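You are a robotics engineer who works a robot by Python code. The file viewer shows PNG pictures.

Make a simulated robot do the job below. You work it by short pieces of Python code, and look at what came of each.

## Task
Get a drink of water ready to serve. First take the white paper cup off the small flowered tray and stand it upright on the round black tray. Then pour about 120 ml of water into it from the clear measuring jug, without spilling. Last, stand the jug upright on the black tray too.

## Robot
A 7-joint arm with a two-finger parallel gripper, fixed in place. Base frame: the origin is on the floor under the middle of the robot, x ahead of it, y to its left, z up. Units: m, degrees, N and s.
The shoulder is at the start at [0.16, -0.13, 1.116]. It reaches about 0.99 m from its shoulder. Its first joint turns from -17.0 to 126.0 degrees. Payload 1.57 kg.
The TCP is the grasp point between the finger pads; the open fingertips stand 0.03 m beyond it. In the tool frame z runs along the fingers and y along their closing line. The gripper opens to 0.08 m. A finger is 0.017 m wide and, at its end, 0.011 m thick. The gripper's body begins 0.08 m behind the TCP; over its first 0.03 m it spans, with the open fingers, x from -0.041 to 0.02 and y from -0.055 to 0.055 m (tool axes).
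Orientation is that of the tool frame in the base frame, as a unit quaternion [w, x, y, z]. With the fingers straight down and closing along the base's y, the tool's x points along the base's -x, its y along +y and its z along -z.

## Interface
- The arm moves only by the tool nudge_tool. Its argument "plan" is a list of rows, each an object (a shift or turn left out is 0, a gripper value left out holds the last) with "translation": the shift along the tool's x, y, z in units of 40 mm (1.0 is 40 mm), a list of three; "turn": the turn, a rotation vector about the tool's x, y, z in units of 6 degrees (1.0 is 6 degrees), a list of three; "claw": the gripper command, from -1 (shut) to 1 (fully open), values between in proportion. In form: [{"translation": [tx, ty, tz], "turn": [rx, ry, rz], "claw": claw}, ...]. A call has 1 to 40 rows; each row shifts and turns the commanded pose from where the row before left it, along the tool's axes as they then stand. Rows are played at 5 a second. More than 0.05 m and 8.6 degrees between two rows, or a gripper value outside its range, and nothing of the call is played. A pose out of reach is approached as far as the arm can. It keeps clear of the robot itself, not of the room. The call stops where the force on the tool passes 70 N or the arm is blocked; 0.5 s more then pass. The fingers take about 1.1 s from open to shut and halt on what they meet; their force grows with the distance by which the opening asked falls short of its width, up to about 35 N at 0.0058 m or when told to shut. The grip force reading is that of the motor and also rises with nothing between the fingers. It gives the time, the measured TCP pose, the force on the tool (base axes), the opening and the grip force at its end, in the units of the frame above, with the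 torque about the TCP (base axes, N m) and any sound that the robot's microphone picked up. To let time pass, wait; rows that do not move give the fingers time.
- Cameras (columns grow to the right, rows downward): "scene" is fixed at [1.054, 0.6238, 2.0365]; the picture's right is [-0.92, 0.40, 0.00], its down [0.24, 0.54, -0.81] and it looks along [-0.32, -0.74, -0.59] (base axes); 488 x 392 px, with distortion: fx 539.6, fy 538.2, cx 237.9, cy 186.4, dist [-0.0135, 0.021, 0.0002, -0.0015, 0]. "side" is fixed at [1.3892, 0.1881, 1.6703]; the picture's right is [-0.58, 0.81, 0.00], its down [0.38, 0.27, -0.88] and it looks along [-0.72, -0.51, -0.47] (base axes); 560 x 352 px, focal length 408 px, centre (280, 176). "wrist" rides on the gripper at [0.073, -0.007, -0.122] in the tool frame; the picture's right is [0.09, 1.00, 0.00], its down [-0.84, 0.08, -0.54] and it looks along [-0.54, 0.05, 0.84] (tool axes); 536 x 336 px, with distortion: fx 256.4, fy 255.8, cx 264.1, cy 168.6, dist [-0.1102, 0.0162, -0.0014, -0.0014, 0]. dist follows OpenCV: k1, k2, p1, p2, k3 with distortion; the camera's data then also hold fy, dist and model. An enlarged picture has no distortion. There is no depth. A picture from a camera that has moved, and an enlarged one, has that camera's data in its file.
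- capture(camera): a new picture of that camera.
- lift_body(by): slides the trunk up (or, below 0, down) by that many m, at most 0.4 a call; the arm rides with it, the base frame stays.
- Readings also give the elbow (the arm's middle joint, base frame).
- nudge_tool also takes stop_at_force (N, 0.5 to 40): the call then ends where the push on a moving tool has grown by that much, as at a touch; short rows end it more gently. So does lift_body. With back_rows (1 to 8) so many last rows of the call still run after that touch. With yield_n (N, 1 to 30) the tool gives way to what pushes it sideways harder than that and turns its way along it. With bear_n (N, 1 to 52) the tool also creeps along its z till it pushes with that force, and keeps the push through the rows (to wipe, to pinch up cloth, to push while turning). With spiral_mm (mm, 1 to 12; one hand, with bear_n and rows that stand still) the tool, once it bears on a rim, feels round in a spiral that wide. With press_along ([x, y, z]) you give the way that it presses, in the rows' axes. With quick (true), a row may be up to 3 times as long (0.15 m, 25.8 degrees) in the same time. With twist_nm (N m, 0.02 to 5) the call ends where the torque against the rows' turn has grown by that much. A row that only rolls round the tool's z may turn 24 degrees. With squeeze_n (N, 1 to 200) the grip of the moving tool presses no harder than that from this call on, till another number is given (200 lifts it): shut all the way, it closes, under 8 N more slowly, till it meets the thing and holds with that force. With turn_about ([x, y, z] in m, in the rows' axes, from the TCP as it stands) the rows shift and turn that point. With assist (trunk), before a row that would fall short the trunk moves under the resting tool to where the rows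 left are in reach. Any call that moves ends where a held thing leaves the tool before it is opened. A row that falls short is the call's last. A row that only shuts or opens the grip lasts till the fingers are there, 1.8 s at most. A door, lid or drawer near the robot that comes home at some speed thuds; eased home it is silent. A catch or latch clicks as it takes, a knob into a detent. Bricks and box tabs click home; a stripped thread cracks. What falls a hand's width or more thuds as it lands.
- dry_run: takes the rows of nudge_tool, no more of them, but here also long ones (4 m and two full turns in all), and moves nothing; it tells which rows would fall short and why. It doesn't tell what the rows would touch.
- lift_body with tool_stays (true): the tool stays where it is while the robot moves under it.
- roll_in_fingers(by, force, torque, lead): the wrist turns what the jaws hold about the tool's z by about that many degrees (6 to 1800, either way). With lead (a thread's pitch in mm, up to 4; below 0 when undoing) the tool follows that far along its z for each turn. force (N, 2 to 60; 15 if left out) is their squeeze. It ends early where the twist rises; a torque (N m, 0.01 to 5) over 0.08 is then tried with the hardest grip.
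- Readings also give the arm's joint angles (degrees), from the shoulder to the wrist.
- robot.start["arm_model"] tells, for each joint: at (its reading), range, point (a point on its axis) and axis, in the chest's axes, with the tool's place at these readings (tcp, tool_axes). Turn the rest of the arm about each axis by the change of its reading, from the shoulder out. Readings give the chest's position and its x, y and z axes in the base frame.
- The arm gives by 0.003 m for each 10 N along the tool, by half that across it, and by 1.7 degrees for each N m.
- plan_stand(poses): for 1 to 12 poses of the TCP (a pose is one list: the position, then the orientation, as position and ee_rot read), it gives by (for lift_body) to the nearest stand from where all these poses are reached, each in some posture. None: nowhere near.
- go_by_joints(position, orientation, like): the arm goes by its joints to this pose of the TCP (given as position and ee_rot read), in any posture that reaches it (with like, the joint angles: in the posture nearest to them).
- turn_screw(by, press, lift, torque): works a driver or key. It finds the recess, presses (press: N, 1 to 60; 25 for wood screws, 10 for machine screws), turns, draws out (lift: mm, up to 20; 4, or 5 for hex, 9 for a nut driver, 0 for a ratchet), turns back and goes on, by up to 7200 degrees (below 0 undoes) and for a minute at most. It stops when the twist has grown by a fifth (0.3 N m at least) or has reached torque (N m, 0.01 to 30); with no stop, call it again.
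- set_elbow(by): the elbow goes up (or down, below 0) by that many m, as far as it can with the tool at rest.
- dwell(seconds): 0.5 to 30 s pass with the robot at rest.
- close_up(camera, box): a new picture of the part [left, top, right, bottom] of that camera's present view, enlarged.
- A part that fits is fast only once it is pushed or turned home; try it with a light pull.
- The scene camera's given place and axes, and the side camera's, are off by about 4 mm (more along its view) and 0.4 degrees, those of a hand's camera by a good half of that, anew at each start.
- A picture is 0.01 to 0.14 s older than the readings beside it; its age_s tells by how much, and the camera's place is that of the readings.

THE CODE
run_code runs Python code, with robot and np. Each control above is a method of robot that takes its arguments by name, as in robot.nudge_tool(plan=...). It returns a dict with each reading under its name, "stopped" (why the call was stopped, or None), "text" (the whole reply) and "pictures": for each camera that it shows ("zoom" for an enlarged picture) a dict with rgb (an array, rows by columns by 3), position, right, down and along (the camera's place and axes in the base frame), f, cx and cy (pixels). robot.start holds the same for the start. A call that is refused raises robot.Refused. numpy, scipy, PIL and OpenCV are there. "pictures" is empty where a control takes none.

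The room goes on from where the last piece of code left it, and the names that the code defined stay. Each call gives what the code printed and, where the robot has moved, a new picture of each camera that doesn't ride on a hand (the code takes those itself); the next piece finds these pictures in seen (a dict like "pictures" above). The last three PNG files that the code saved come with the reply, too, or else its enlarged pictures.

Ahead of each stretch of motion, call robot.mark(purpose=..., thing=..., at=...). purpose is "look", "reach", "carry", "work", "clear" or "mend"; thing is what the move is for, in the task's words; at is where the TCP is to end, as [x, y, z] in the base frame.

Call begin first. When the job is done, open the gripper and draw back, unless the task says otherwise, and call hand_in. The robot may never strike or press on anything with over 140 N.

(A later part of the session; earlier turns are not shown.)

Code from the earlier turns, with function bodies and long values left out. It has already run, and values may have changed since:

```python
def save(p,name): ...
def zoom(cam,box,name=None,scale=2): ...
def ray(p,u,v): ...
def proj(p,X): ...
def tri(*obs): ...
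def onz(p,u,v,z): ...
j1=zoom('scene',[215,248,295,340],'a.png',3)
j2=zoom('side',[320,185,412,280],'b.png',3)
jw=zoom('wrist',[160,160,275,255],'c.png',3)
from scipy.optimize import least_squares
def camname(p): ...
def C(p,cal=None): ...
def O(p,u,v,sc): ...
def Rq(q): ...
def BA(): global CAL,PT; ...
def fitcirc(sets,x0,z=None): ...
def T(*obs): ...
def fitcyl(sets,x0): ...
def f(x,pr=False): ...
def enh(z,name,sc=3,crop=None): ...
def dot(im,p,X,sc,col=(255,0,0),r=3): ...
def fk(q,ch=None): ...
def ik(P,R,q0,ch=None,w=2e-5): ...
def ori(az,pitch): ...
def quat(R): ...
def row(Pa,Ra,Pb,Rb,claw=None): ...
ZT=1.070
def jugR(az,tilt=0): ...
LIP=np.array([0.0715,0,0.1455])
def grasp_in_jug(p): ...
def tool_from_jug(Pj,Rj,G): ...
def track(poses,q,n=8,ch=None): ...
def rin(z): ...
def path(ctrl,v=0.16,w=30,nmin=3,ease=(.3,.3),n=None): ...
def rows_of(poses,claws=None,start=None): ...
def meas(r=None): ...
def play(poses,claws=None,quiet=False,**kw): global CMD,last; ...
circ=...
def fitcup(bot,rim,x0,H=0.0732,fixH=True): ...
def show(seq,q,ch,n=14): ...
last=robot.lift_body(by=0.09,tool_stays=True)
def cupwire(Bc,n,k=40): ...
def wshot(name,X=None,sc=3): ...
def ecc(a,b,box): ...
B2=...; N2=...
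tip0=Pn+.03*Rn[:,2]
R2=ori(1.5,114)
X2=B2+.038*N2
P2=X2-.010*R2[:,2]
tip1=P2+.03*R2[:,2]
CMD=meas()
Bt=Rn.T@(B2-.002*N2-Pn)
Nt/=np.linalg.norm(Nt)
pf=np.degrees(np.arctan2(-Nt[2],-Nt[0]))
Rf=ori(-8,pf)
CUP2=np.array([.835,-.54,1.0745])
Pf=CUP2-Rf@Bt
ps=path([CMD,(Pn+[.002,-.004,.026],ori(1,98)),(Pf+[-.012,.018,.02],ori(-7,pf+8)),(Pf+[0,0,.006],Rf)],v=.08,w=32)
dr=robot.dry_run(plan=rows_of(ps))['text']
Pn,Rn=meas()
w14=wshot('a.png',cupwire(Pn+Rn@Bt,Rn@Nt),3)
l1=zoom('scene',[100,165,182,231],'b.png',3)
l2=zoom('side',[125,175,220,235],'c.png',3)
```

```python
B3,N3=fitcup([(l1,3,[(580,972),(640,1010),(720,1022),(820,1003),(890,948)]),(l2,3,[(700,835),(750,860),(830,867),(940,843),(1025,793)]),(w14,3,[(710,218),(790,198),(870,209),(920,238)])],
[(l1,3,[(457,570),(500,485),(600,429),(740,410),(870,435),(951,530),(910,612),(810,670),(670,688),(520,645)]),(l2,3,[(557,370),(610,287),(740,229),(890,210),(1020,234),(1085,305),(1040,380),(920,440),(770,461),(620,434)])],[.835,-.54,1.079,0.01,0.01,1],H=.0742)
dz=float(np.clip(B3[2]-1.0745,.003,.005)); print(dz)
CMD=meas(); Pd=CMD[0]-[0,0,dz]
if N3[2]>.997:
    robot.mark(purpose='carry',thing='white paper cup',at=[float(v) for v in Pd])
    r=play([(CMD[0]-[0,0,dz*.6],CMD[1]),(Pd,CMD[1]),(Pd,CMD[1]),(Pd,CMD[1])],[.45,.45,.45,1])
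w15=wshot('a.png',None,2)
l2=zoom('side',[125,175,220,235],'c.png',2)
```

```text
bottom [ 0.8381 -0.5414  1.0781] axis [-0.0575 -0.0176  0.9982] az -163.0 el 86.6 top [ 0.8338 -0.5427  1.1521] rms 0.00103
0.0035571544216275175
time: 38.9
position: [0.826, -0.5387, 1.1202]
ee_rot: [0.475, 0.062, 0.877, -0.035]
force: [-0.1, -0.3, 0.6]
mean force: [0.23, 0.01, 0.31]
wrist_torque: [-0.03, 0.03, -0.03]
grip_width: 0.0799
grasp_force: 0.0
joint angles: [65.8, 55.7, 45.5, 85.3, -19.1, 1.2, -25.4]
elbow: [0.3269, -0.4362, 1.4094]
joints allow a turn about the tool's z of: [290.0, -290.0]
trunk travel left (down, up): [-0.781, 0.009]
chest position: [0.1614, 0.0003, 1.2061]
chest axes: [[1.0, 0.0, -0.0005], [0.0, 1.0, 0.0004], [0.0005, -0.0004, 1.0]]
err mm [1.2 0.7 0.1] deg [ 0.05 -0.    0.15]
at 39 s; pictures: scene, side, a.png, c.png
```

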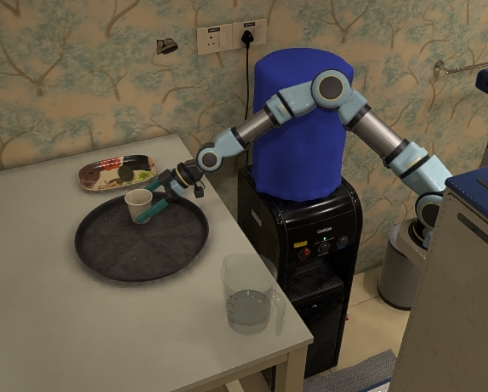

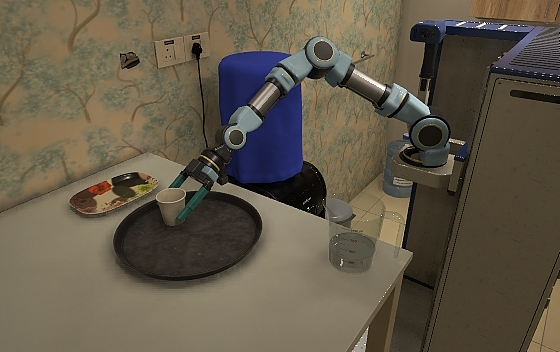

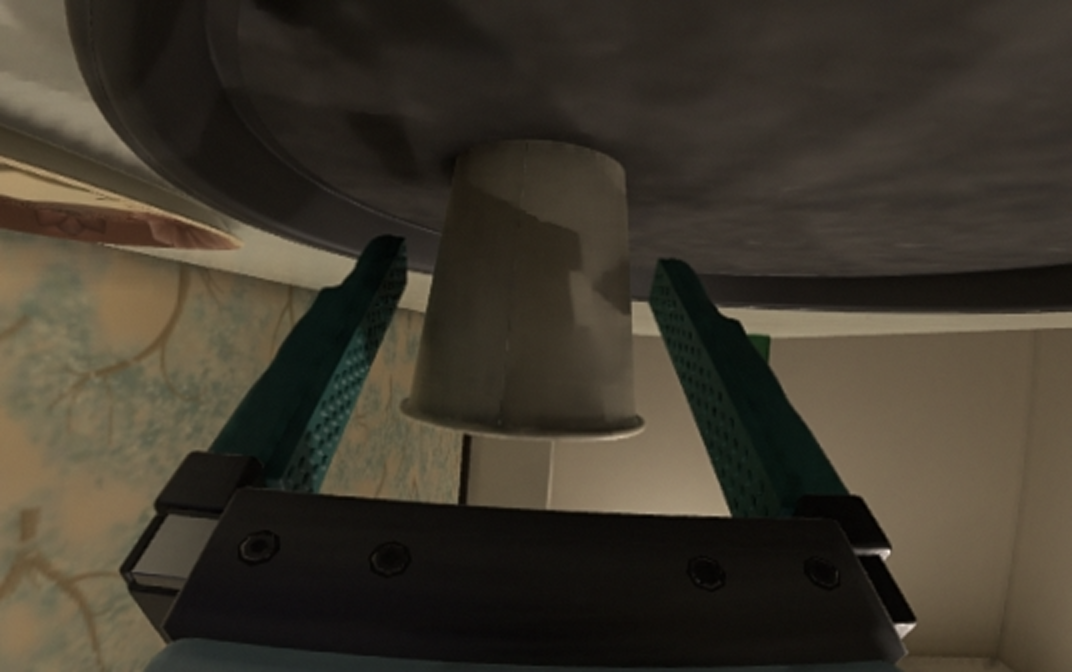

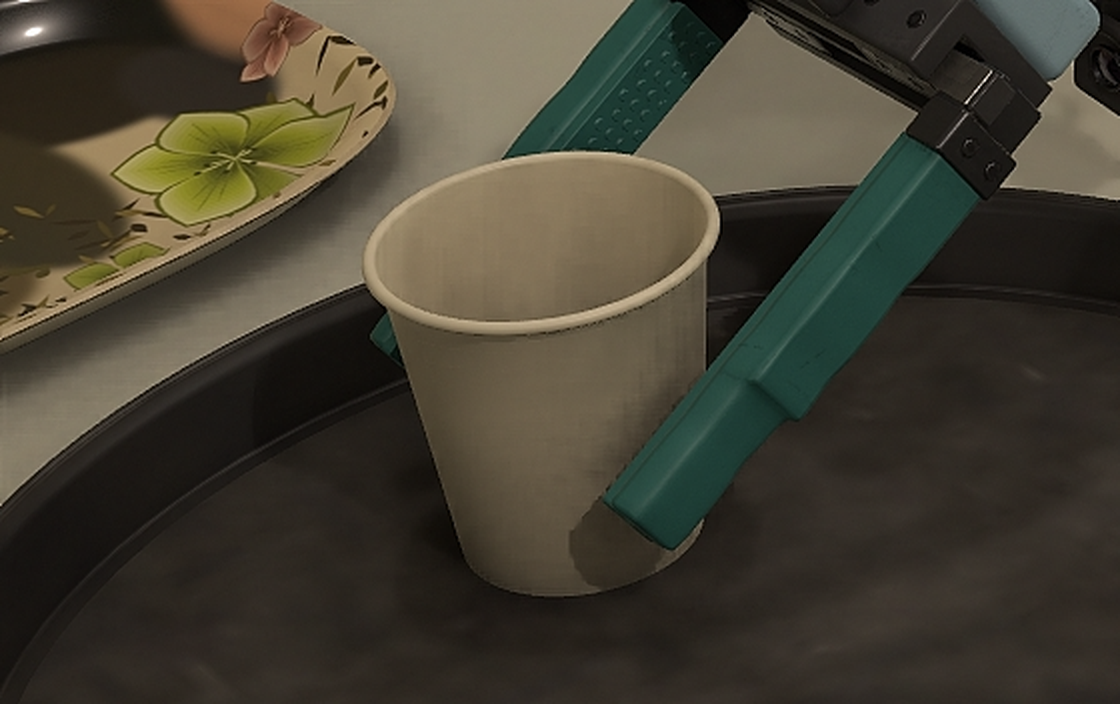

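```python
watersets=[(j1,3,[(360,760),(400,640),(500,562),(640,531),(800,563),(900,650),(938,760),(900,870),(800,945),(650,976),(500,947),(400,870)]),
 (j2,3,[(428,670),(460,588),(550,537),(650,525),(800,556),(900,625),(945,715),(900,793),(820,831),(720,843),(600,821),(500,770)]),
 (jw,3,[(528,370),(560,283),(650,226),(760,209),(900,242),(990,320),(1027,420),(1000,500),(920,563),(800,590),(650,556),(560,470)])]
x,e=fitcirc(watersets,[.71,-.1,1.113,.053]);print('water',x,e); JC=x[:2].copy(); ZW0=x[2]
so=least_squares(f,[.093,np.radians(110),.006,.01,.003]);print(so.x,np.degrees(so.x[1])); AZ0=np.degrees(so.x[1])-180; HR=so.x[0]
print('spout',T(O(j1,372,97,3),O(j2,362,160,3),O(jw,282,862,3)))
qn=np.array(last['joint angles']);ch=np.array(last['chest position']);Pn,Rn=meas()
CUPC=np.array([.837,-.541,1.149])
for p,dz in ((52,0),(58,0),(50,-.09)):
    G=grasp_in_jug(p); paz=-88
    Pg,Rg=tool_from_jug(np.r_[JC,ZT],jugR(AZ0),G)
    ps=path([(Pn,Rn),(Pn-.06*Rn[:,2],Rn),(Pn-.14*Rn[:,2]+[0,0,.01],ori(-12,38)),(np.array([.60,-.2,1.26]),ori(-3,p-3)),(Pg-.125*Rg[:,2],Rg),(Pg-.075*Rg[:,2],Rg)],v=.18)
    seq=[(Pn,Rn)]+ps[2::3]+[ps[-1],(Pg,Rg),(Pg+[0,0,.05],Rg)]
    d=jugR(paz)[:,0]
    for t,zl,back in ((0,1.27,.09),(40,1.21,.03),(60,1.168,.015),(72,1.165,.012),(30,1.24,.05)):
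        Rj=jugR(paz,t);lip=np.r_[CUPC[:2],zl]-back*d
        seq.append(tool_from_jug(lip-Rj@LIP,Rj,G))
    seq.append(tool_from_jug(np.array([.845,-.39,1.0745]),jugR(paz),G))
    print(p,dz,robot.dry_run(plan=[row(*a,*b) for a,b in zip(seq[:-1],seq[1:])])['text'])
    show(seq,qn,ch+[0,0,dz])
```

```text
water [ 0.7099 -0.1036  1.1106  0.0502] 0.00051
[0.0949 1.9041 0.0042 0.0095 0.0023] 109.09703459844305
spout (array([ 0.731 , -0.1718,  1.2149]), [0.0014, 0.0013, 0.0009])
52 0 every row is in reach
   [ 0.798 -0.535  1.139] [ 70.  52.  47.  91. -19.   0. -25.] 0.0 elb [ 0.3  -0.43  1.43] wr [ 0.61 -0.51  1.26]
   [ 0.73  -0.519  1.19 ] [ 78.  40.  51. 102. -16.   3. -22.] 0.0 elb [ 0.25 -0.4   1.5 ] wr [ 0.55 -0.49  1.32]
   [ 0.681 -0.431  1.22 ] [ 83.  27.  57. 115. -11.   4. -18.] 0.0 elb [ 0.22 -0.33  1.56] wr [ 0.51 -0.4   1.37]
   [ 0.645 -0.332  1.238] [ 94.  16.  73. 126.  -6.   6. -15.] 0.0 elb [ 0.19 -0.25  1.59] wr [ 0.49 -0.31  1.4 ]
   [ 0.617 -0.231  1.252] [124.  10. 113. 132.  -5.  10.  -8.] 0.0 elb [ 0.16 -0.2   1.61] wr [ 0.47 -0.22  1.42]
   [ 0.602 -0.126  1.257] [124.  13. 128. 134. -24.  16.  15.] 0.0 elb [ 0.15 -0.2   1.6 ] wr [ 0.46 -0.14  1.43]
   [ 0.616 -0.045  1.238] [ 96.   8. 108. 131. -11.  13.   2.] 0.0 elb [ 0.19 -0.18  1.61] wr [ 0.48 -0.09  1.41]
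   [ 0.633 -0.029  1.215] [ 59.   8.  72. 130. -14.  10.   4.] 0.0 elb [ 0.23 -0.17  1.6 ] wr [ 0.5  -0.07  1.39]
   [ 0.633 -0.029  1.215] [ 59.   8.  72. 130. -14.  10.   4.] 0.0 elb [ 0.23 -0.17  1.6 ] wr [ 0.5  -0.07  1.39]
   [ 0.677 -0.014  1.156] [ 11.  15.  24. 127. -31.   1.  22.] 0.0 elb [ 0.3  -0.14  1.59] wr [ 0.55 -0.06  1.33]
   [ 0.677 -0.014  1.206] [ 30.  12.  45. 124. -23.  10.  14.] 0.0 elb [ 0.27 -0.16  1.59] wr [ 0.55 -0.06  1.38]
   [ 0.826 -0.285  1.211] [ 45.  34.  40.  93. -25.  24.   1.] 0.0 elb [ 0.36 -0.29  1.52] wr [ 0.69 -0.29  1.39]
   [ 0.828 -0.345  1.272] [ 64.  54.  66.  72.  -1.  50. -11.] 0.0 elb [ 0.34 -0.42  1.43] wr [ 0.69 -0.46  1.41]
   [ 0.83  -0.391  1.283] [ 65.  65.  70.  59.   7.  62. -10.] 0.0 elb [ 0.35 -0.45  1.37] wr [ 0.7  -0.55  1.37]
   [ 0.831 -0.421  1.305] [63. 70. 72. 48. 12. 71. -5.] 0.0 elb [ 0.37 -0.45  1.34] wr [ 0.7  -0.59  1.36]
   [ 0.827 -0.317  1.272] [ 62.  48.  63.  78.  -6.  44. -10.] 0.0 elb [ 0.34 -0.39  1.47] wr [ 0.69 -0.41  1.43]
   [ 0.84  -0.295  1.16 ] [ 42.  38.  36.  93. -26.  19.   1.] 0.0 elb [ 0.38 -0.3   1.5 ] wr [ 0.7  -0.3   1.34]
58 0 every row is in reach
   [ 0.798 -0.535  1.139] [ 70.  52.  47.  91. -19.   0. -25.] 0.0 elb [ 0.3  -0.43  1.43] wr [ 0.61 -0.51  1.26]
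   [ 0.729 -0.519  1.19 ] [ 78.  40.  51. 102. -16.   3. -22.] 0.0 elb [ 0.25 -0.4   1.5 ] wr [ 0.55 -0.49  1.32]
   [ 0.681 -0.43   1.22 ] [ 82.  26.  56. 114. -11.   6. -18.] 0.0 elb [ 0.22 -0.32  1.56] wr [ 0.52 -0.4   1.37]
   [ 0.645 -0.331  1.238] [ 91.  15.  70. 124.  -5.  11. -16.] 0.0 elb [ 0.2  -0.25  1.59] wr [ 0.5  -0.31  1.41]
   [ 0.617 -0.229  1.253] [121.   8. 110. 128.  -3.  18. -10.] 0.0 elb [ 0.17 -0.19  1.61] wr [ 0.48 -0.22  1.43]
   [ 0.607 -0.124  1.261] [123.   9. 127. 129. -11.  24.   3.] 0.0 elb [ 0.16 -0.18  1.61] wr [ 0.48 -0.14  1.45]
   [ 0.624 -0.042  1.244] [111.   0. 119. 125.  12.  23. -19.] 0.0 elb [ 0.2  -0.13  1.61] wr [ 0.51 -0.08  1.43]
   [ 0.639 -0.027  1.22 ] [118.  -7. 125. 125.  32.  22. -38.] 0.0 elb [ 0.22 -0.08  1.6 ] wr [ 0.53 -0.07  1.41]
   [ 0.639 -0.027  1.22 ] [118.  -7. 125. 125.  32.  22. -38.] 0.0 elb [ 0.22 -0.08  1.6 ] wr [ 0.53 -0.07  1.41]
   [ 0.677 -0.014  1.156] [124. -18. 129. 125.  64.  19. -65.] 0.0177 elb [ 0.27 -0.02  1.58] wr [ 0.55 -0.05  1.35]
   [ 0.677 -0.014  1.206] [121. -17. 124. 119.  49.  27. -51.] 0.0156 elb [ 0.26 -0.03  1.59] wr [ 0.56 -0.05  1.4 ]
   [ 0.826 -0.285  1.211] [124. -18. 105. 118.  57.  17. -59.] 0.1545 elb [ 0.27 -0.04  1.59] wr [ 0.56 -0.19  1.43]
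   [ 0.828 -0.345  1.272] [124. -18.  92. 116.  78.  38. -54.] 0.2051 elb [ 0.26 -0.05  1.59] wr [ 0.53 -0.26  1.47]
   [ 0.83  -0.391  1.283] [124.  -9.  90. 118.  82.  40. -47.] 0.2486 elb [ 0.23 -0.1   1.6 ] wr [ 0.49 -0.3   1.47]
   [ 0.831 -0.421  1.305] [ 52.  67.  47.  34.  33.  87. -10.] 0.261 elb [ 0.42 -0.41  1.34] wr [ 0.72 -0.61  1.36]
   [ 0.827 -0.317  1.272] [ 49.  41.  39.  72.  16.  54. -23.] 0.0 elb [ 0.37 -0.33  1.49] wr [ 0.71 -0.42  1.44]
   [ 0.84  -0.295  1.16 ] [ 31.  37.  21.  88.  -5.  27. -15.] 0.0 elb [ 0.4  -0.26  1.51] wr [ 0.72 -0.3   1.35]
50 -0.09 every row is in reach
   [ 0.798 -0.535  1.139] [ 71.  46.  51.  87. -16.  10. -24.] 0.0 elb [ 0.29 -0.41  1.38] wr [ 0.61 -0.51  1.26]
   [ 0.73  -0.519  1.19 ] [ 81.  35.  57.  96. -13.  14. -22.] 0.0 elb [ 0.23 -0.37  1.43] wr [ 0.55 -0.49  1.32]
   [ 0.681 -0.431  1.22 ] [ 93.  22.  69. 108.  -6.  16. -20.] 0.0 elb [ 0.19 -0.3   1.48] wr [ 0.51 -0.4   1.37]
   [ 0.645 -0.332  1.238] [118.  13.  98. 118.   1.  19. -19.] 0.0 elb [ 0.16 -0.22  1.51] wr [ 0.48 -0.31  1.39]
   [ 0.616 -0.231  1.251] [124.  23. 123. 123. -35.  28.  21.] 0.0 elb [ 0.11 -0.26  1.5 ] wr [ 0.46 -0.23  1.41]
   [ 0.601 -0.127  1.256] [121.  23. 134. 125. -34.  32.  24.] 0.0 elb [ 0.12 -0.26  1.5 ] wr [ 0.45 -0.15  1.42]
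   [ 0.614 -0.046  1.236] [107.  17. 126. 123. -27.  28.  17.] 0.0 elb [ 0.16 -0.23  1.51] wr [ 0.48 -0.09  1.41]
   [ 0.631 -0.03   1.213] [ 98.  13. 116. 123. -21.  24.  12.] 0.0 elb [ 0.18 -0.21  1.51] wr [ 0.49 -0.08  1.39]
   [ 0.631 -0.03   1.213] [ 98.  13. 116. 123. -21.  24.  12.] 0.0 elb [ 0.18 -0.21  1.51] wr [ 0.49 -0.08  1.39]
   [ 0.677 -0.014  1.156] [ 49.  12.  66. 122. -27.  15.  17.] 0.0 elb [ 0.25 -0.18  1.51] wr [ 0.54 -0.06  1.33]
   [ 0.677 -0.014  1.206] [ 64.  11.  82. 117. -18.  22.   9.] 0.0 elb [ 0.23 -0.18  1.51] wr [ 0.54 -0.06  1.38]
   [ 0.826 -0.285  1.211] [ 54.  33.  57.  87. -32.  35.   6.] 0.0 elb [ 0.33 -0.3   1.44] wr [ 0.68 -0.29  1.38]
   [ 0.828 -0.345  1.272] [64. 53. 75. 64. -9. 57. -2.] 0.0 elb [ 0.34 -0.41  1.35] wr [ 0.69 -0.46  1.4 ]
   [ 0.83  -0.391  1.283] [64. 62. 79. 52. -1. 67.  0.] 0.0 elb [ 0.36 -0.44  1.3 ] wr [ 0.69 -0.55  1.37]
   [ 0.831 -0.421  1.305] [60. 67. 80. 39.  4. 75.  5.] 0.0 elb [ 0.38 -0.43  1.27] wr [ 0.69 -0.59  1.36]
   [ 0.827 -0.317  1.272] [ 63.  47.  73.  70. -14.  52.  -1.] 0.0 elb [ 0.33 -0.38  1.38] wr [ 0.69 -0.41  1.42]
   [ 0.84  -0.295  1.16 ] [ 51.  37.  52.  88. -35.  30.   7.] 0.0 elb [ 0.35 -0.31  1.42] wr [ 0.7  -0.3   1.33]
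at 39 s; pictures: scene, side
```

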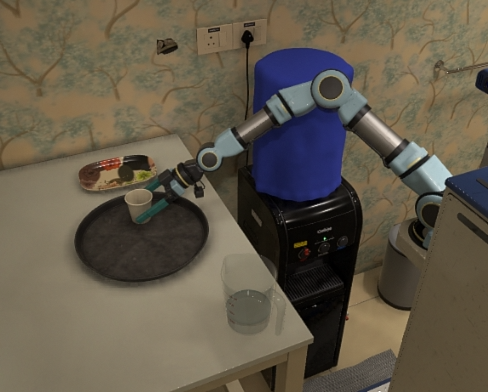

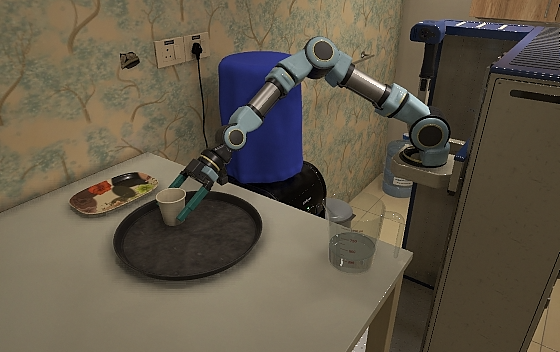

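```python
def handpts(gap):
    L=[]
    for z in np.arange(-.08,.031,.01):
        th=.012 if z>0 else .018
        for x in (-.009,.009):
            for y in (gap/2,gap/2+th): L+= [[x,y,z],[x,-y,z]]
    for z in (-.08,-.11):
        for x in (-.02,0,.02):
            for y in np.linspace(-.045,.045,7): L.append([x,y,z])
        L+=[[-.041,-.018,z],[-.041,.018,z]]
    for y in (-.025,.005): L+=[[.084,y,-.115],[.0964,y,-.134],[.062,y,-.128]]
    return np.array(L)
def clear_cyl(P,R,gap,c,r,top):
    X=P+handpts(gap)@R.T; dr=np.hypot(X[:,0]-c[0],X[:,1]-c[1])-r; dz=X[:,2]-top
    return np.where((dr>0)&(dz>0),np.hypot(dr,dz),np.maximum(dr,dz)).min()
p=56; G=(np.array([-HR,-0.002,0.086]),ori(90,p)); Pg,Rg=tool_from_jug(np.r_[JC,ZT],jugR(AZ0),G)
for a1,a2 in ((-22,-12),(-28,-14)):
    ps=path([(Pn,Rn),(Pn-.07*Rn[:,2],Rn),(Pn-.14*Rn[:,2]+[0,0,.01],ori(a1,38)),(np.array([.615,-.22,1.26]),ori(a2,p-2)),(Pg-.125*Rg[:,2],Rg),(Pg-.075*Rg[:,2],Rg)],v=.18,w=35)
    print(a1,a2,len(ps),robot.dry_run(plan=rows_of(ps,start=(Pn,Rn)))['text'])
    print([round(clear_cyl(P,R,.08,CUPC,.0377,1.15),3) for P,R in ps[:9]],[round(clear_cyl(P,R,.03,JC,.061,1.217),3) for P,R in ps[12:]+[(Pg,Rg)]])
    seq=[(Pn,Rn)]+ps[2::3]+[ps[-1],(Pg,Rg),(Pg+[0,0,.05],Rg)]
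    for t,zl,back in ((0,1.27,.09),(40,1.21,.03),(60,1.168,.015),(72,1.165,.012),(30,1.24,.05)):
        Rj=jugR(paz,t);lip=np.r_[CUPC[:2],zl]-back*d
        seq.append(tool_from_jug(lip-Rj@LIP,Rj,G))
    show(seq,qn,ch)
```

```text
-22 -12 24 every row is in reach
[np.float64(0.002), np.float64(0.002), np.float64(0.003), np.float64(0.012), np.float64(0.029), np.float64(0.055), np.float64(0.085), np.float64(0.106), np.float64(0.128)] [np.float64(0.117), np.float64(0.088), np.float64(0.06), np.float64(0.038), np.float64(0.028), np.float64(0.027), np.float64(0.023), np.float64(0.016), np.float64(0.01), np.float64(0.011), np.float64(0.01), np.float64(0.01), np.float64(0.001)]
   [ 0.798 -0.535  1.139] [ 69.  52.  47.  91. -19.   0. -25.] 0.0 elb [ 0.31 -0.43  1.43] wr [ 0.61 -0.51  1.26]
   [ 0.729 -0.521  1.19 ] [ 71.  36.  41. 103. -11.  -2. -18.] 0.0 elb [ 0.27 -0.37  1.52] wr [ 0.56 -0.47  1.32]
   [ 0.683 -0.432  1.221] [ 66.  20.  38. 116.  -5.   2. -12.] 0.0 elb [ 0.25 -0.27  1.58] wr [ 0.53 -0.38  1.37]
   [ 0.651 -0.333  1.24 ] [ 66.   8.  44. 123.   0.   9.  -9.] 0.0 elb [ 0.22 -0.2   1.6 ] wr [ 0.51 -0.29  1.41]
   [ 0.626 -0.231  1.254] [ 68.  -3.  53. 128.  19.  17. -21.] 0.0 elb [ 0.19 -0.12  1.61] wr [ 0.49 -0.21  1.43]
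   [ 0.613 -0.126  1.26 ] [ 58.  -8.  53. 129.  28.  24. -30.] 0.0 elb [ 0.17 -0.08  1.61] wr [ 0.48 -0.13  1.44]
   [ 0.623 -0.044  1.242] [ 55.  -1.  62. 127.  19.  21. -26.] 0.0 elb [ 0.19 -0.12  1.61] wr [ 0.5  -0.08  1.43]
   [ 0.637 -0.028  1.218] [ 44.   6.  57. 127.  -3.  16.  -5.] 0.0 elb [ 0.23 -0.15  1.6 ] wr [ 0.52 -0.07  1.4 ]
   [ 0.637 -0.028  1.218] [ 44.   6.  57. 127.  -3.  16.  -5.] 0.0 elb [ 0.23 -0.15  1.6 ] wr [ 0.52 -0.07  1.4 ]
   [ 0.677 -0.015  1.156] [ 15.  17.  29. 124. -25.   8.  15.] 0.0 elb [ 0.31 -0.15  1.58] wr [ 0.56 -0.06  1.34]
   [ 0.677 -0.015  1.206] [ 26.  13.  42. 121. -16.  16.   7.] 0.0 elb [ 0.28 -0.16  1.59] wr [ 0.56 -0.06  1.39]
   [ 0.826 -0.285  1.211] [ 40.  33.  35.  90. -18.  29.  -4.] 0.0 elb [ 0.36 -0.27  1.53] wr [ 0.7  -0.29  1.4 ]
   [ 0.828 -0.345  1.271] [ 59.  51.  57.  68.   7.  56. -16.] 0.0 elb [ 0.36 -0.4   1.44] wr [ 0.71 -0.47  1.41]
   [ 0.83  -0.391  1.282] [ 60.  63.  61.  53.  15.  70. -13.] 0.0 elb [ 0.37 -0.43  1.38] wr [ 0.71 -0.56  1.38]
   [ 0.831 -0.421  1.305] [57. 69. 63. 39. 19. 80. -7.] 0.0 elb [ 0.4  -0.43  1.34] wr [ 0.71 -0.6   1.36]
   [ 0.827 -0.317  1.272] [ 57.  45.  55.  74.   2.  50. -15.] 0.0 elb [ 0.35 -0.37  1.47] wr [ 0.7  -0.41  1.43]
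-28 -14 24 every row is in reach
[np.float64(0.002), np.float64(0.002), np.float64(0.003), np.float64(0.011), np.float64(0.028), np.float64(0.049), np.float64(0.081), np.float64(0.107), np.float64(0.13)] [np.float64(0.117), np.float64(0.091), np.float64(0.062), np.float64(0.039), np.float64(0.027), np.float64(0.027), np.float64(0.023), np.float64(0.016), np.float64(0.01), np.float64(0.011), np.float64(0.01), np.float64(0.01), np.float64(0.001)]
   [ 0.798 -0.535  1.139] [ 69.  52.  47.  91. -18.  -0. -25.] 0.0 elb [ 0.31 -0.43  1.44] wr [ 0.61 -0.51  1.26]
   [ 0.732 -0.523  1.188] [ 66.  34.  35. 104.  -8.  -4. -16.] 0.0 elb [ 0.29 -0.35  1.52] wr [ 0.56 -0.46  1.32]
   [ 0.684 -0.435  1.221] [ 53.  17.  24. 116.  -0.   1. -10.] 0.0 elb [ 0.27 -0.24  1.58] wr [ 0.53 -0.37  1.37]
   [ 0.652 -0.335  1.239] [ 46.   6.  23. 124.   1.   8.  -5.] 0.0 elb [ 0.23 -0.18  1.6 ] wr [ 0.51 -0.28  1.41]
   [ 0.626 -0.232  1.254] [ 42.  -2.  29. 128.   6.  16.  -7.] 0.0 elb [ 0.19 -0.13  1.61] wr [ 0.49 -0.2   1.43]
   [ 0.613 -0.127  1.26 ] [ 34.  -6.  32. 129.  15.  22. -17.] 0.0 elb [ 0.17 -0.11  1.61] wr [ 0.48 -0.13  1.44]
   [ 0.622 -0.044  1.242] [ 28.  -1.  36. 127.  16.  20. -23.] 0.0 elb [ 0.19 -0.12  1.61] wr [ 0.5  -0.08  1.43]
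   [ 0.637 -0.028  1.218] [ 26.   5.  37. 127.   8.  16. -16.] 0.0 elb [ 0.23 -0.14  1.61] wr [ 0.52 -0.07  1.4 ]
   [ 0.637 -0.028  1.218] [ 26.   5.  37. 127.   8.  16. -16.] 0.0 elb [ 0.23 -0.14  1.61] wr [ 0.52 -0.07  1.4 ]
   [ 0.677 -0.015  1.156] [  8.  16.  21. 124.  -8.   7.  -1.] 0.0 elb [ 0.31 -0.14  1.58] wr [ 0.56 -0.06  1.34]
   [ 0.677 -0.015  1.206] [ 14.  11.  28. 121.  -3.  16.  -5.] 0.0 elb [ 0.27 -0.14  1.6 ] wr [ 0.56 -0.06  1.39]
   [ 0.826 -0.285  1.211] [ 32.  31.  22.  90.  -2.  28. -16.] 0.0 elb [ 0.37 -0.24  1.53] wr [ 0.7  -0.29  1.4 ]
   [ 0.828 -0.345  1.271] [ 53.  46.  41.  68.  23.  58. -25.] 0.0 elb [ 0.37 -0.36  1.47] wr [ 0.71 -0.47  1.41]
   [ 0.83  -0.391  1.282] [ 56.  57.  45.  53.  30.  73. -20.] 0.0 elb [ 0.38 -0.41  1.4 ] wr [ 0.71 -0.56  1.38]
   [ 0.831 -0.421  1.305] [ 54.  65.  47.  39.  34.  83. -12.] 0.0 elb [ 0.4  -0.42  1.36] wr [ 0.71 -0.6   1.36]
   [ 0.827 -0.317  1.272] [ 50.  40.  39.  74.  18.  51. -25.] 0.0 elb [ 0.36 -0.33  1.5 ] wr [ 0.7  -0.41  1.43]
at 39 s; pictures: scene, side
```

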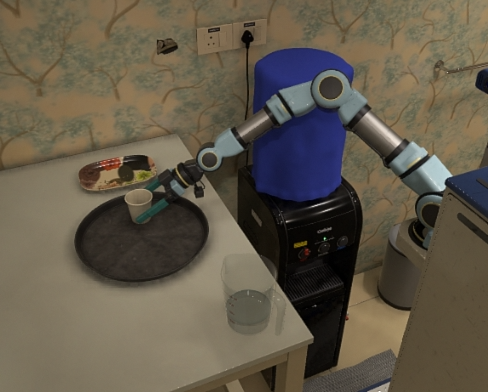

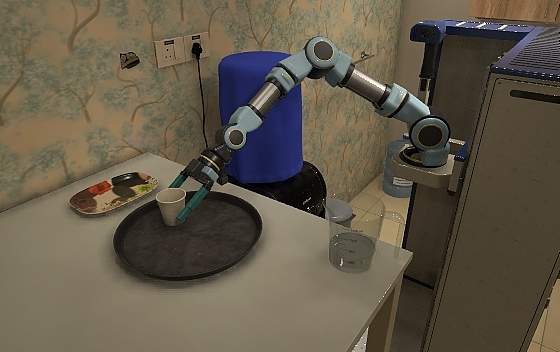

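```python
p=55; G=(np.array([-HR,-0.002,0.083]),ori(90,p)); Pg,Rg=tool_from_jug(np.r_[JC,ZT],jugR(AZ0),G)
CMD=meas()
ps=path([(Pn,Rn),(Pn-.08*Rn[:,2],Rn),(Pn-.145*Rn[:,2]+[0,0,.01],ori(-28,38)),(np.array([.612,-.22,1.262]),ori(-14,p-2)),(Pg-.14*Rg[:,2],Rg),(Pg-.085*Rg[:,2],Rg)],v=.18,w=35)
cl=[1 if i<8 else -.35 for i in range(len(ps))]
dr=robot.dry_run(plan=rows_of(ps))['text']; print(len(ps),dr)
print([float(round(clear_cyl(P,R,.08,CUPC,.0377,1.15),3)) for P,R in ps[:9]],[float(round(clear_cyl(P,R,.026,JC,.061,1.217),3)) for P,R in ps[12:]])
if dr.startswith('every'):
    robot.mark(purpose='reach',thing='clear measuring jug',at=[float(v) for v in Pg])
    r=play(ps,cl,squeeze_n=200)
def jugwire(Pj,Rj):
    L=[circ([0,0,.1457],.0588,36),circ([0,0,.002],.0506,36),LIP[None]]
    L.append(np.array([[-HR-(z-.075)*.024+a,b,z] for z in np.arange(.03,.125,.015) for a in(-.0042,.0042) for b in (-.0095,.0095)]))
    return Pj+np.concatenate(L)@Rj.T
w16=wshot('a.png',jugwire(np.r_[JC,ZT],jugR(AZ0)),3)
cu1=zoom('scene',[100,165,182,231],'b.png',3)
cu2=zoom('side',[125,175,220,235],'c.png',3)
```

```text
25 every row is in reach
[0.002, 0.002, 0.003, 0.01, 0.025, 0.046, 0.072, 0.102, 0.123] [0.137, 0.112, 0.084, 0.059, 0.041, 0.034, 0.035, 0.031, 0.024, 0.018, 0.016, 0.014, 0.014]
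time: 44.4
position: [0.6309, -0.0298, 1.2227]
ee_rot: [0.298, -0.158, 0.94, 0.049]
force: [1.1, -0.3, -0.4]
wrist_torque: [0.0, 0.02, -0.05]
grip_width: 0.0263
grasp_force: 0.0
joint angles: [24.0, 2.5, 34.3, 127.9, 14.1, 15.8, -21.7]
elbow: [0.2125, -0.1298, 1.6084]
joints allow a turn about the tool's z of: [200.0, -230.0]
trunk travel left (down, up): [-0.781, 0.009]
chest position: [0.1606, -0.0002, 1.2051]
chest axes: [[1.0, 0.0, -0.0004], [0.0, 1.0, -0.0002], [0.0004, 0.0002, 1.0]]
err mm [-0.   0.7  0.1] deg [-0.06 -0.19 -0.05]
at 44 s; pictures: scene, side, a.png, b.png, c.png
```

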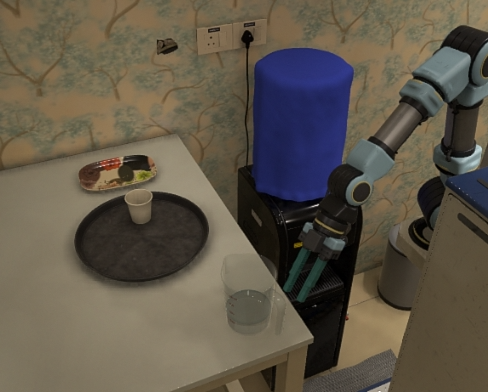

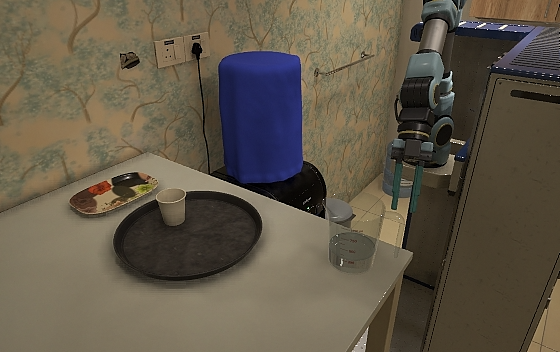

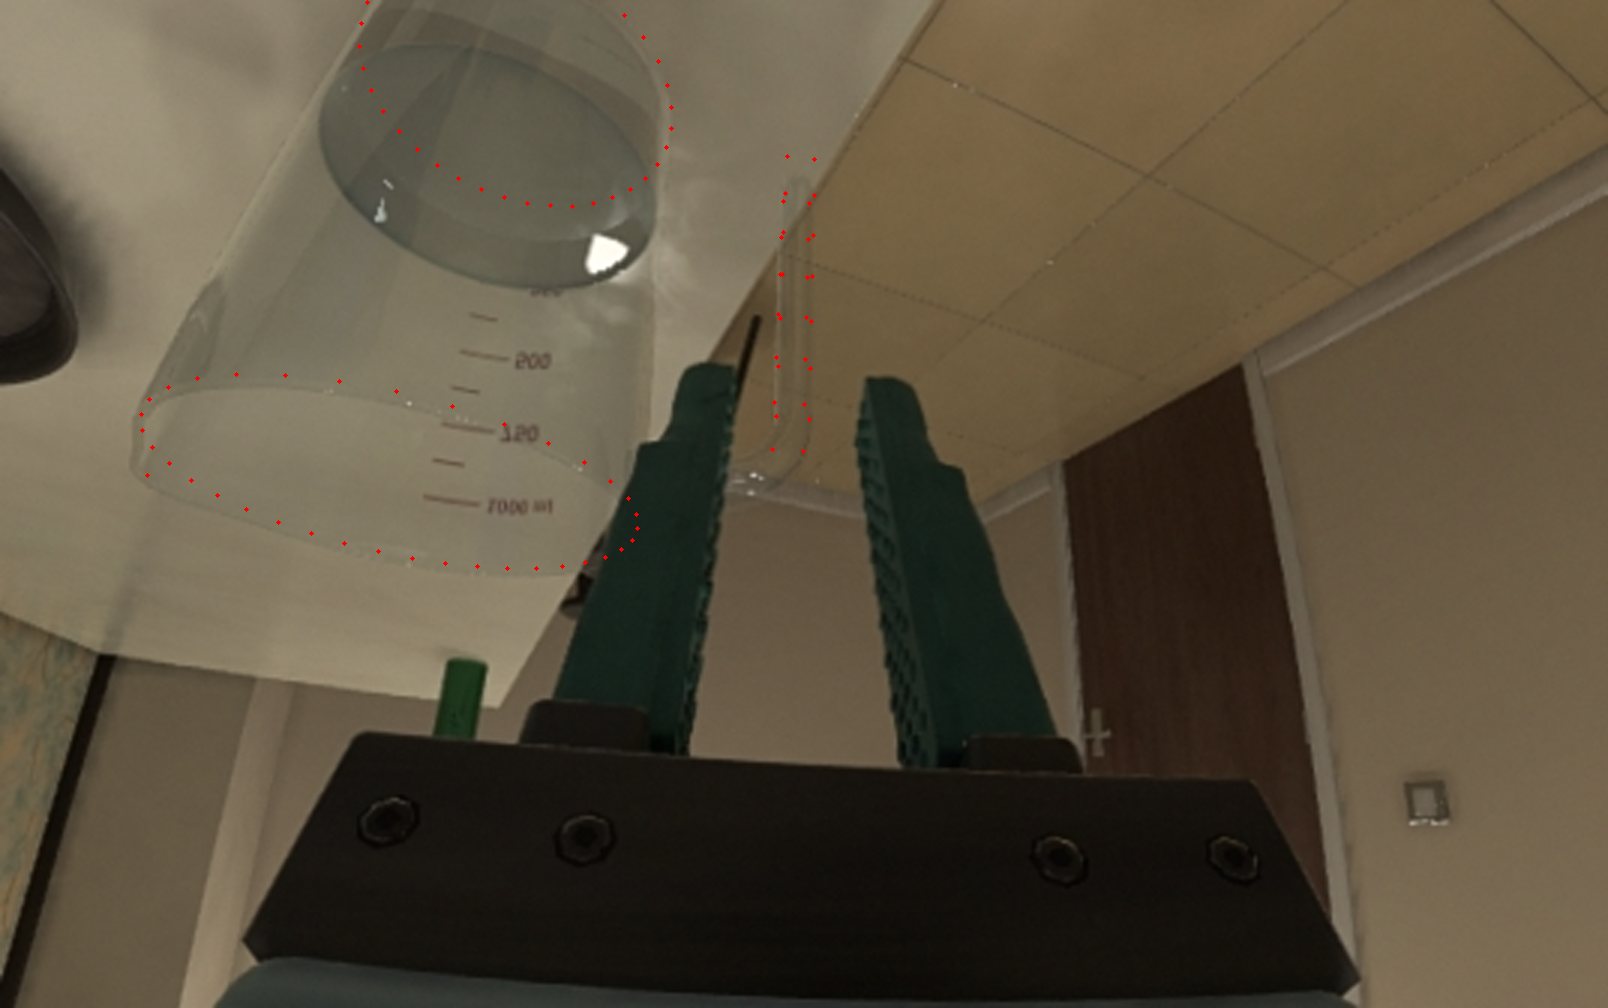

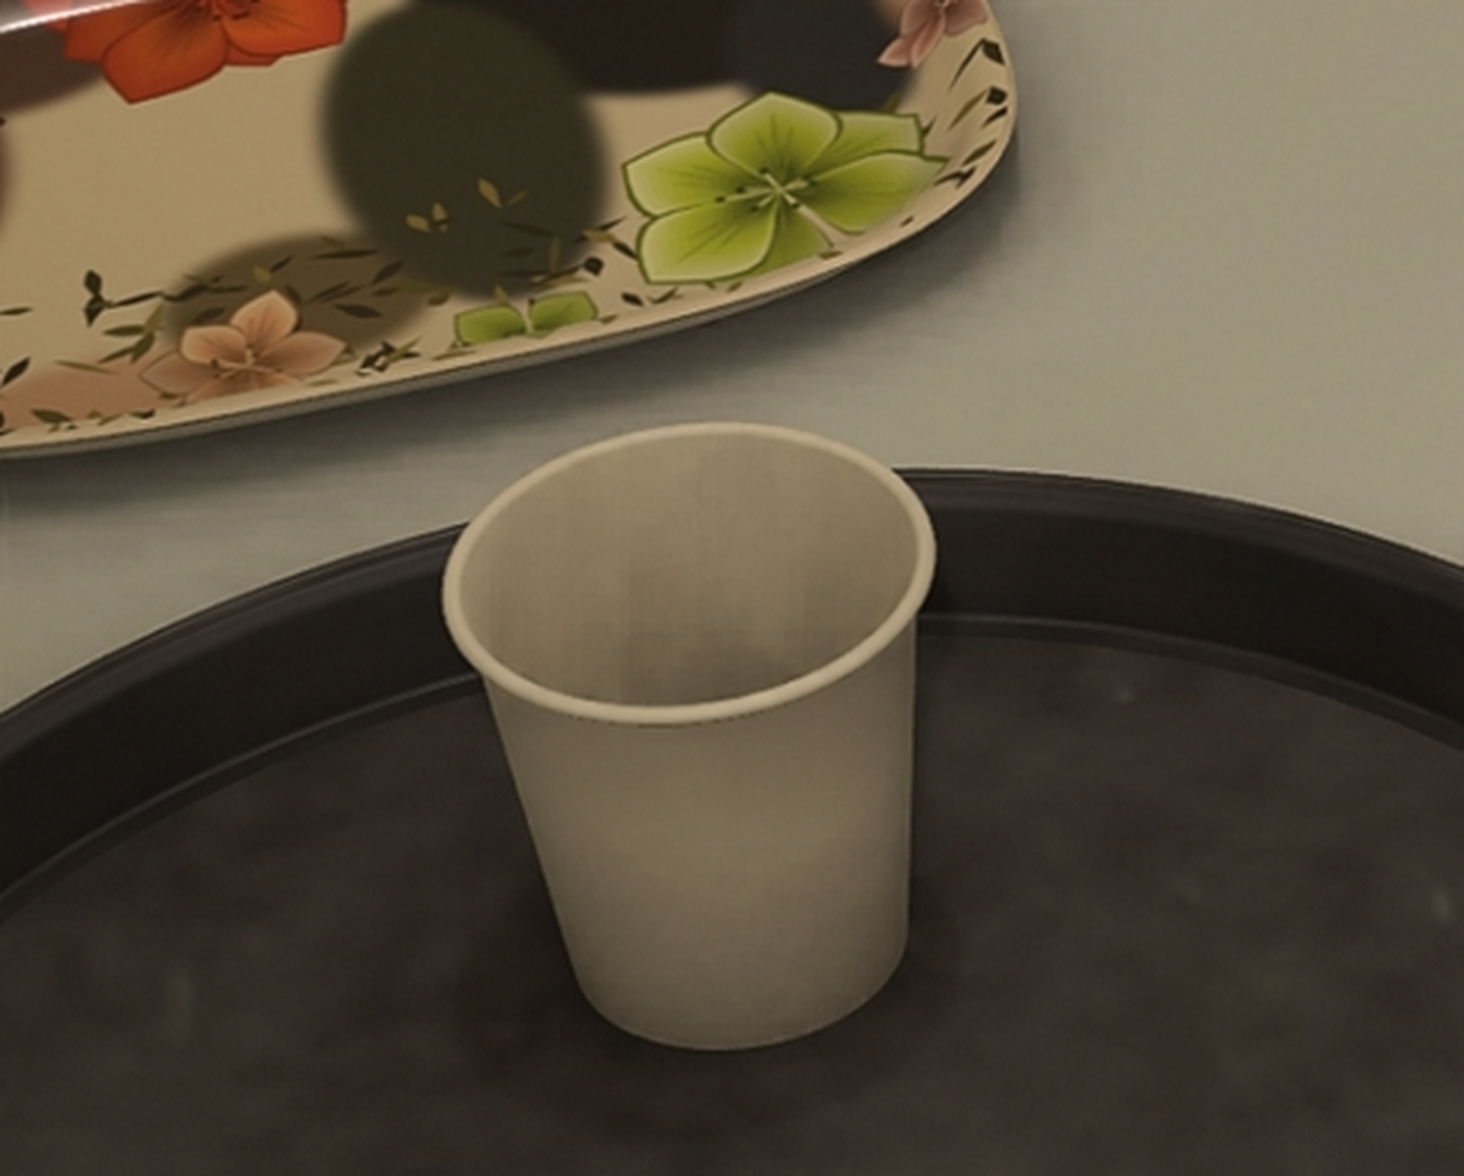

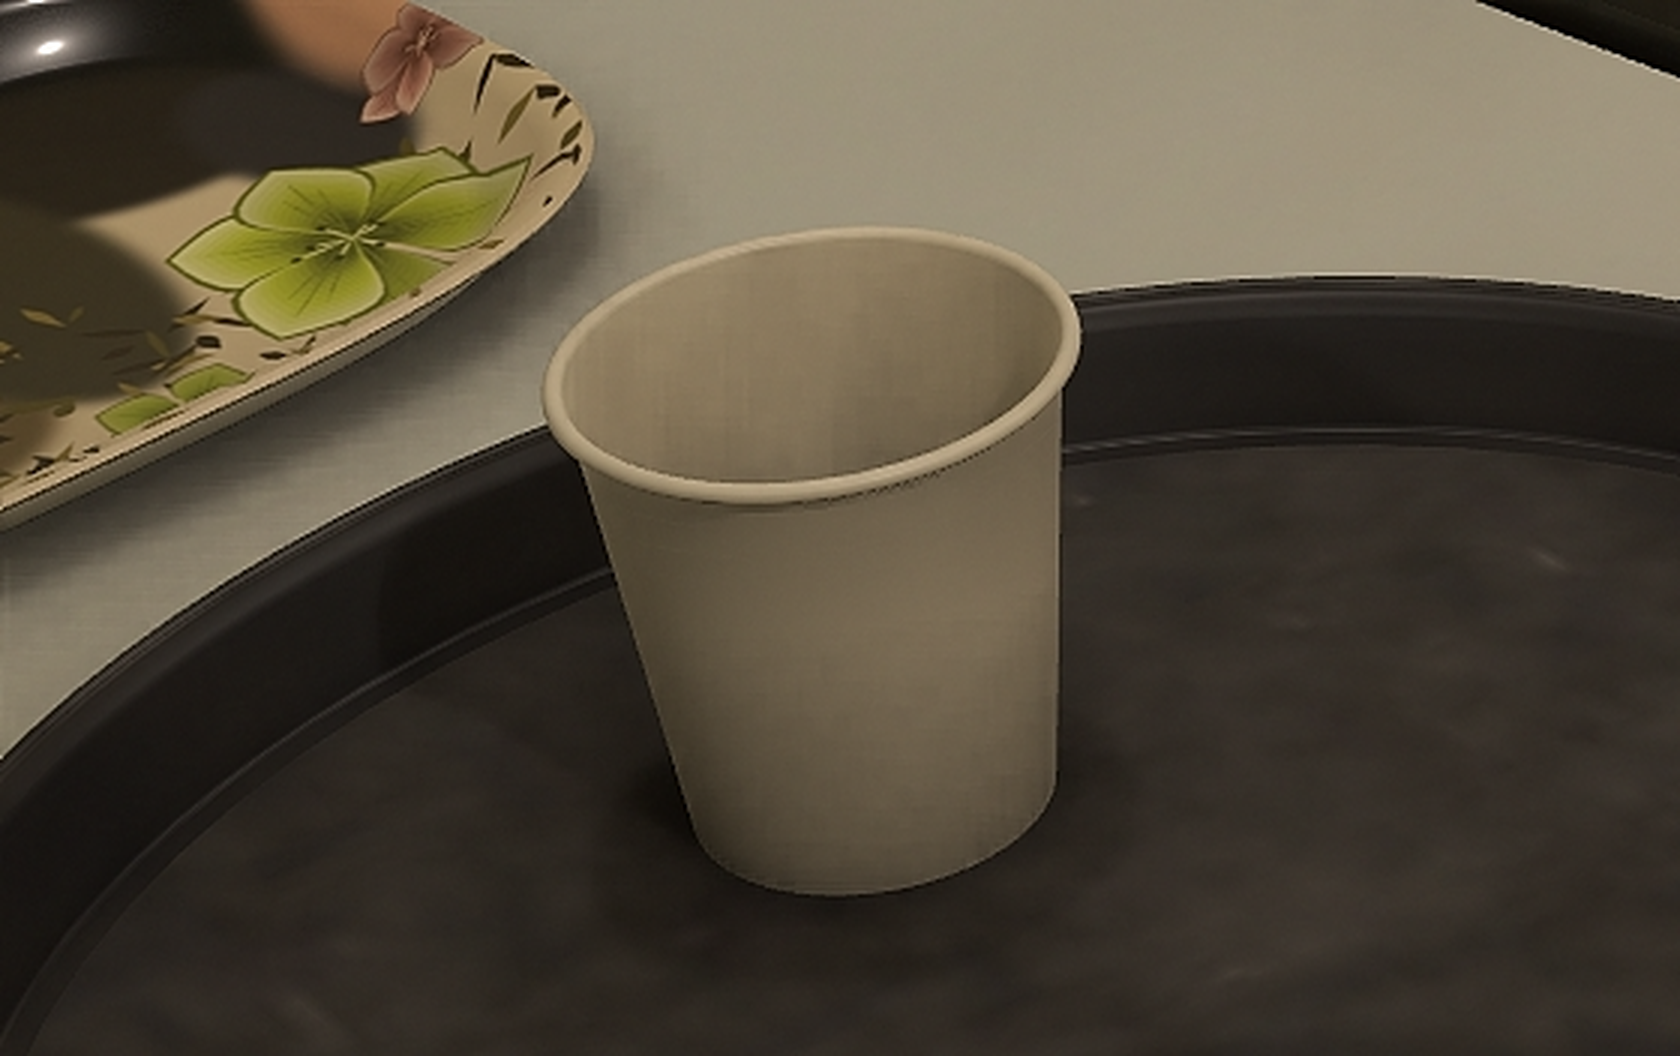

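```python
x,e=fitcirc([(cu1,3,[(451,600),(490,512),(590,450),(720,427),(850,449),(915,505),(927,555),(890,632),(800,690),(660,715),(540,695),(475,653)]),
(cu2,3,[(552,400),(600,315),(720,256),(870,232),(1000,252),(1060,298),(1072,340),(1030,405),(920,468),(770,494),(640,478),(575,443)])],[.837,-.541,1.148,.036]);print('rim',x,e)
print('bottom',fitcirc([(cu1,3,[(592,1000),(650,1039),(720,1050),(820,1031),(895,972)]),(cu2,3,[(705,851),(760,885),(840,896),(950,874),(1040,816)])],[.837,-.541,1.0745,.026],z=1.0745))
CUPR=x.copy()
jw2=zoom('wrist',[30,0,290,200],'a.png',3)
j1b=zoom('scene',[215,248,295,340])
j2b=zoom('side',[320,185,412,280])
j2c=zoom('side',[322,222,380,275],'b.png',3)
j2d=zoom('side',[318,188,376,240]);enh(j2d,'c.png',3)
```

```text
rim [ 0.8365 -0.5419  1.1482  0.0359] 0.00025
bottom (array([ 0.8365, -0.5419,  1.0745,  0.026 ]), 0.00021)
at 44 s; pictures: a.png, b.png, c.png
```

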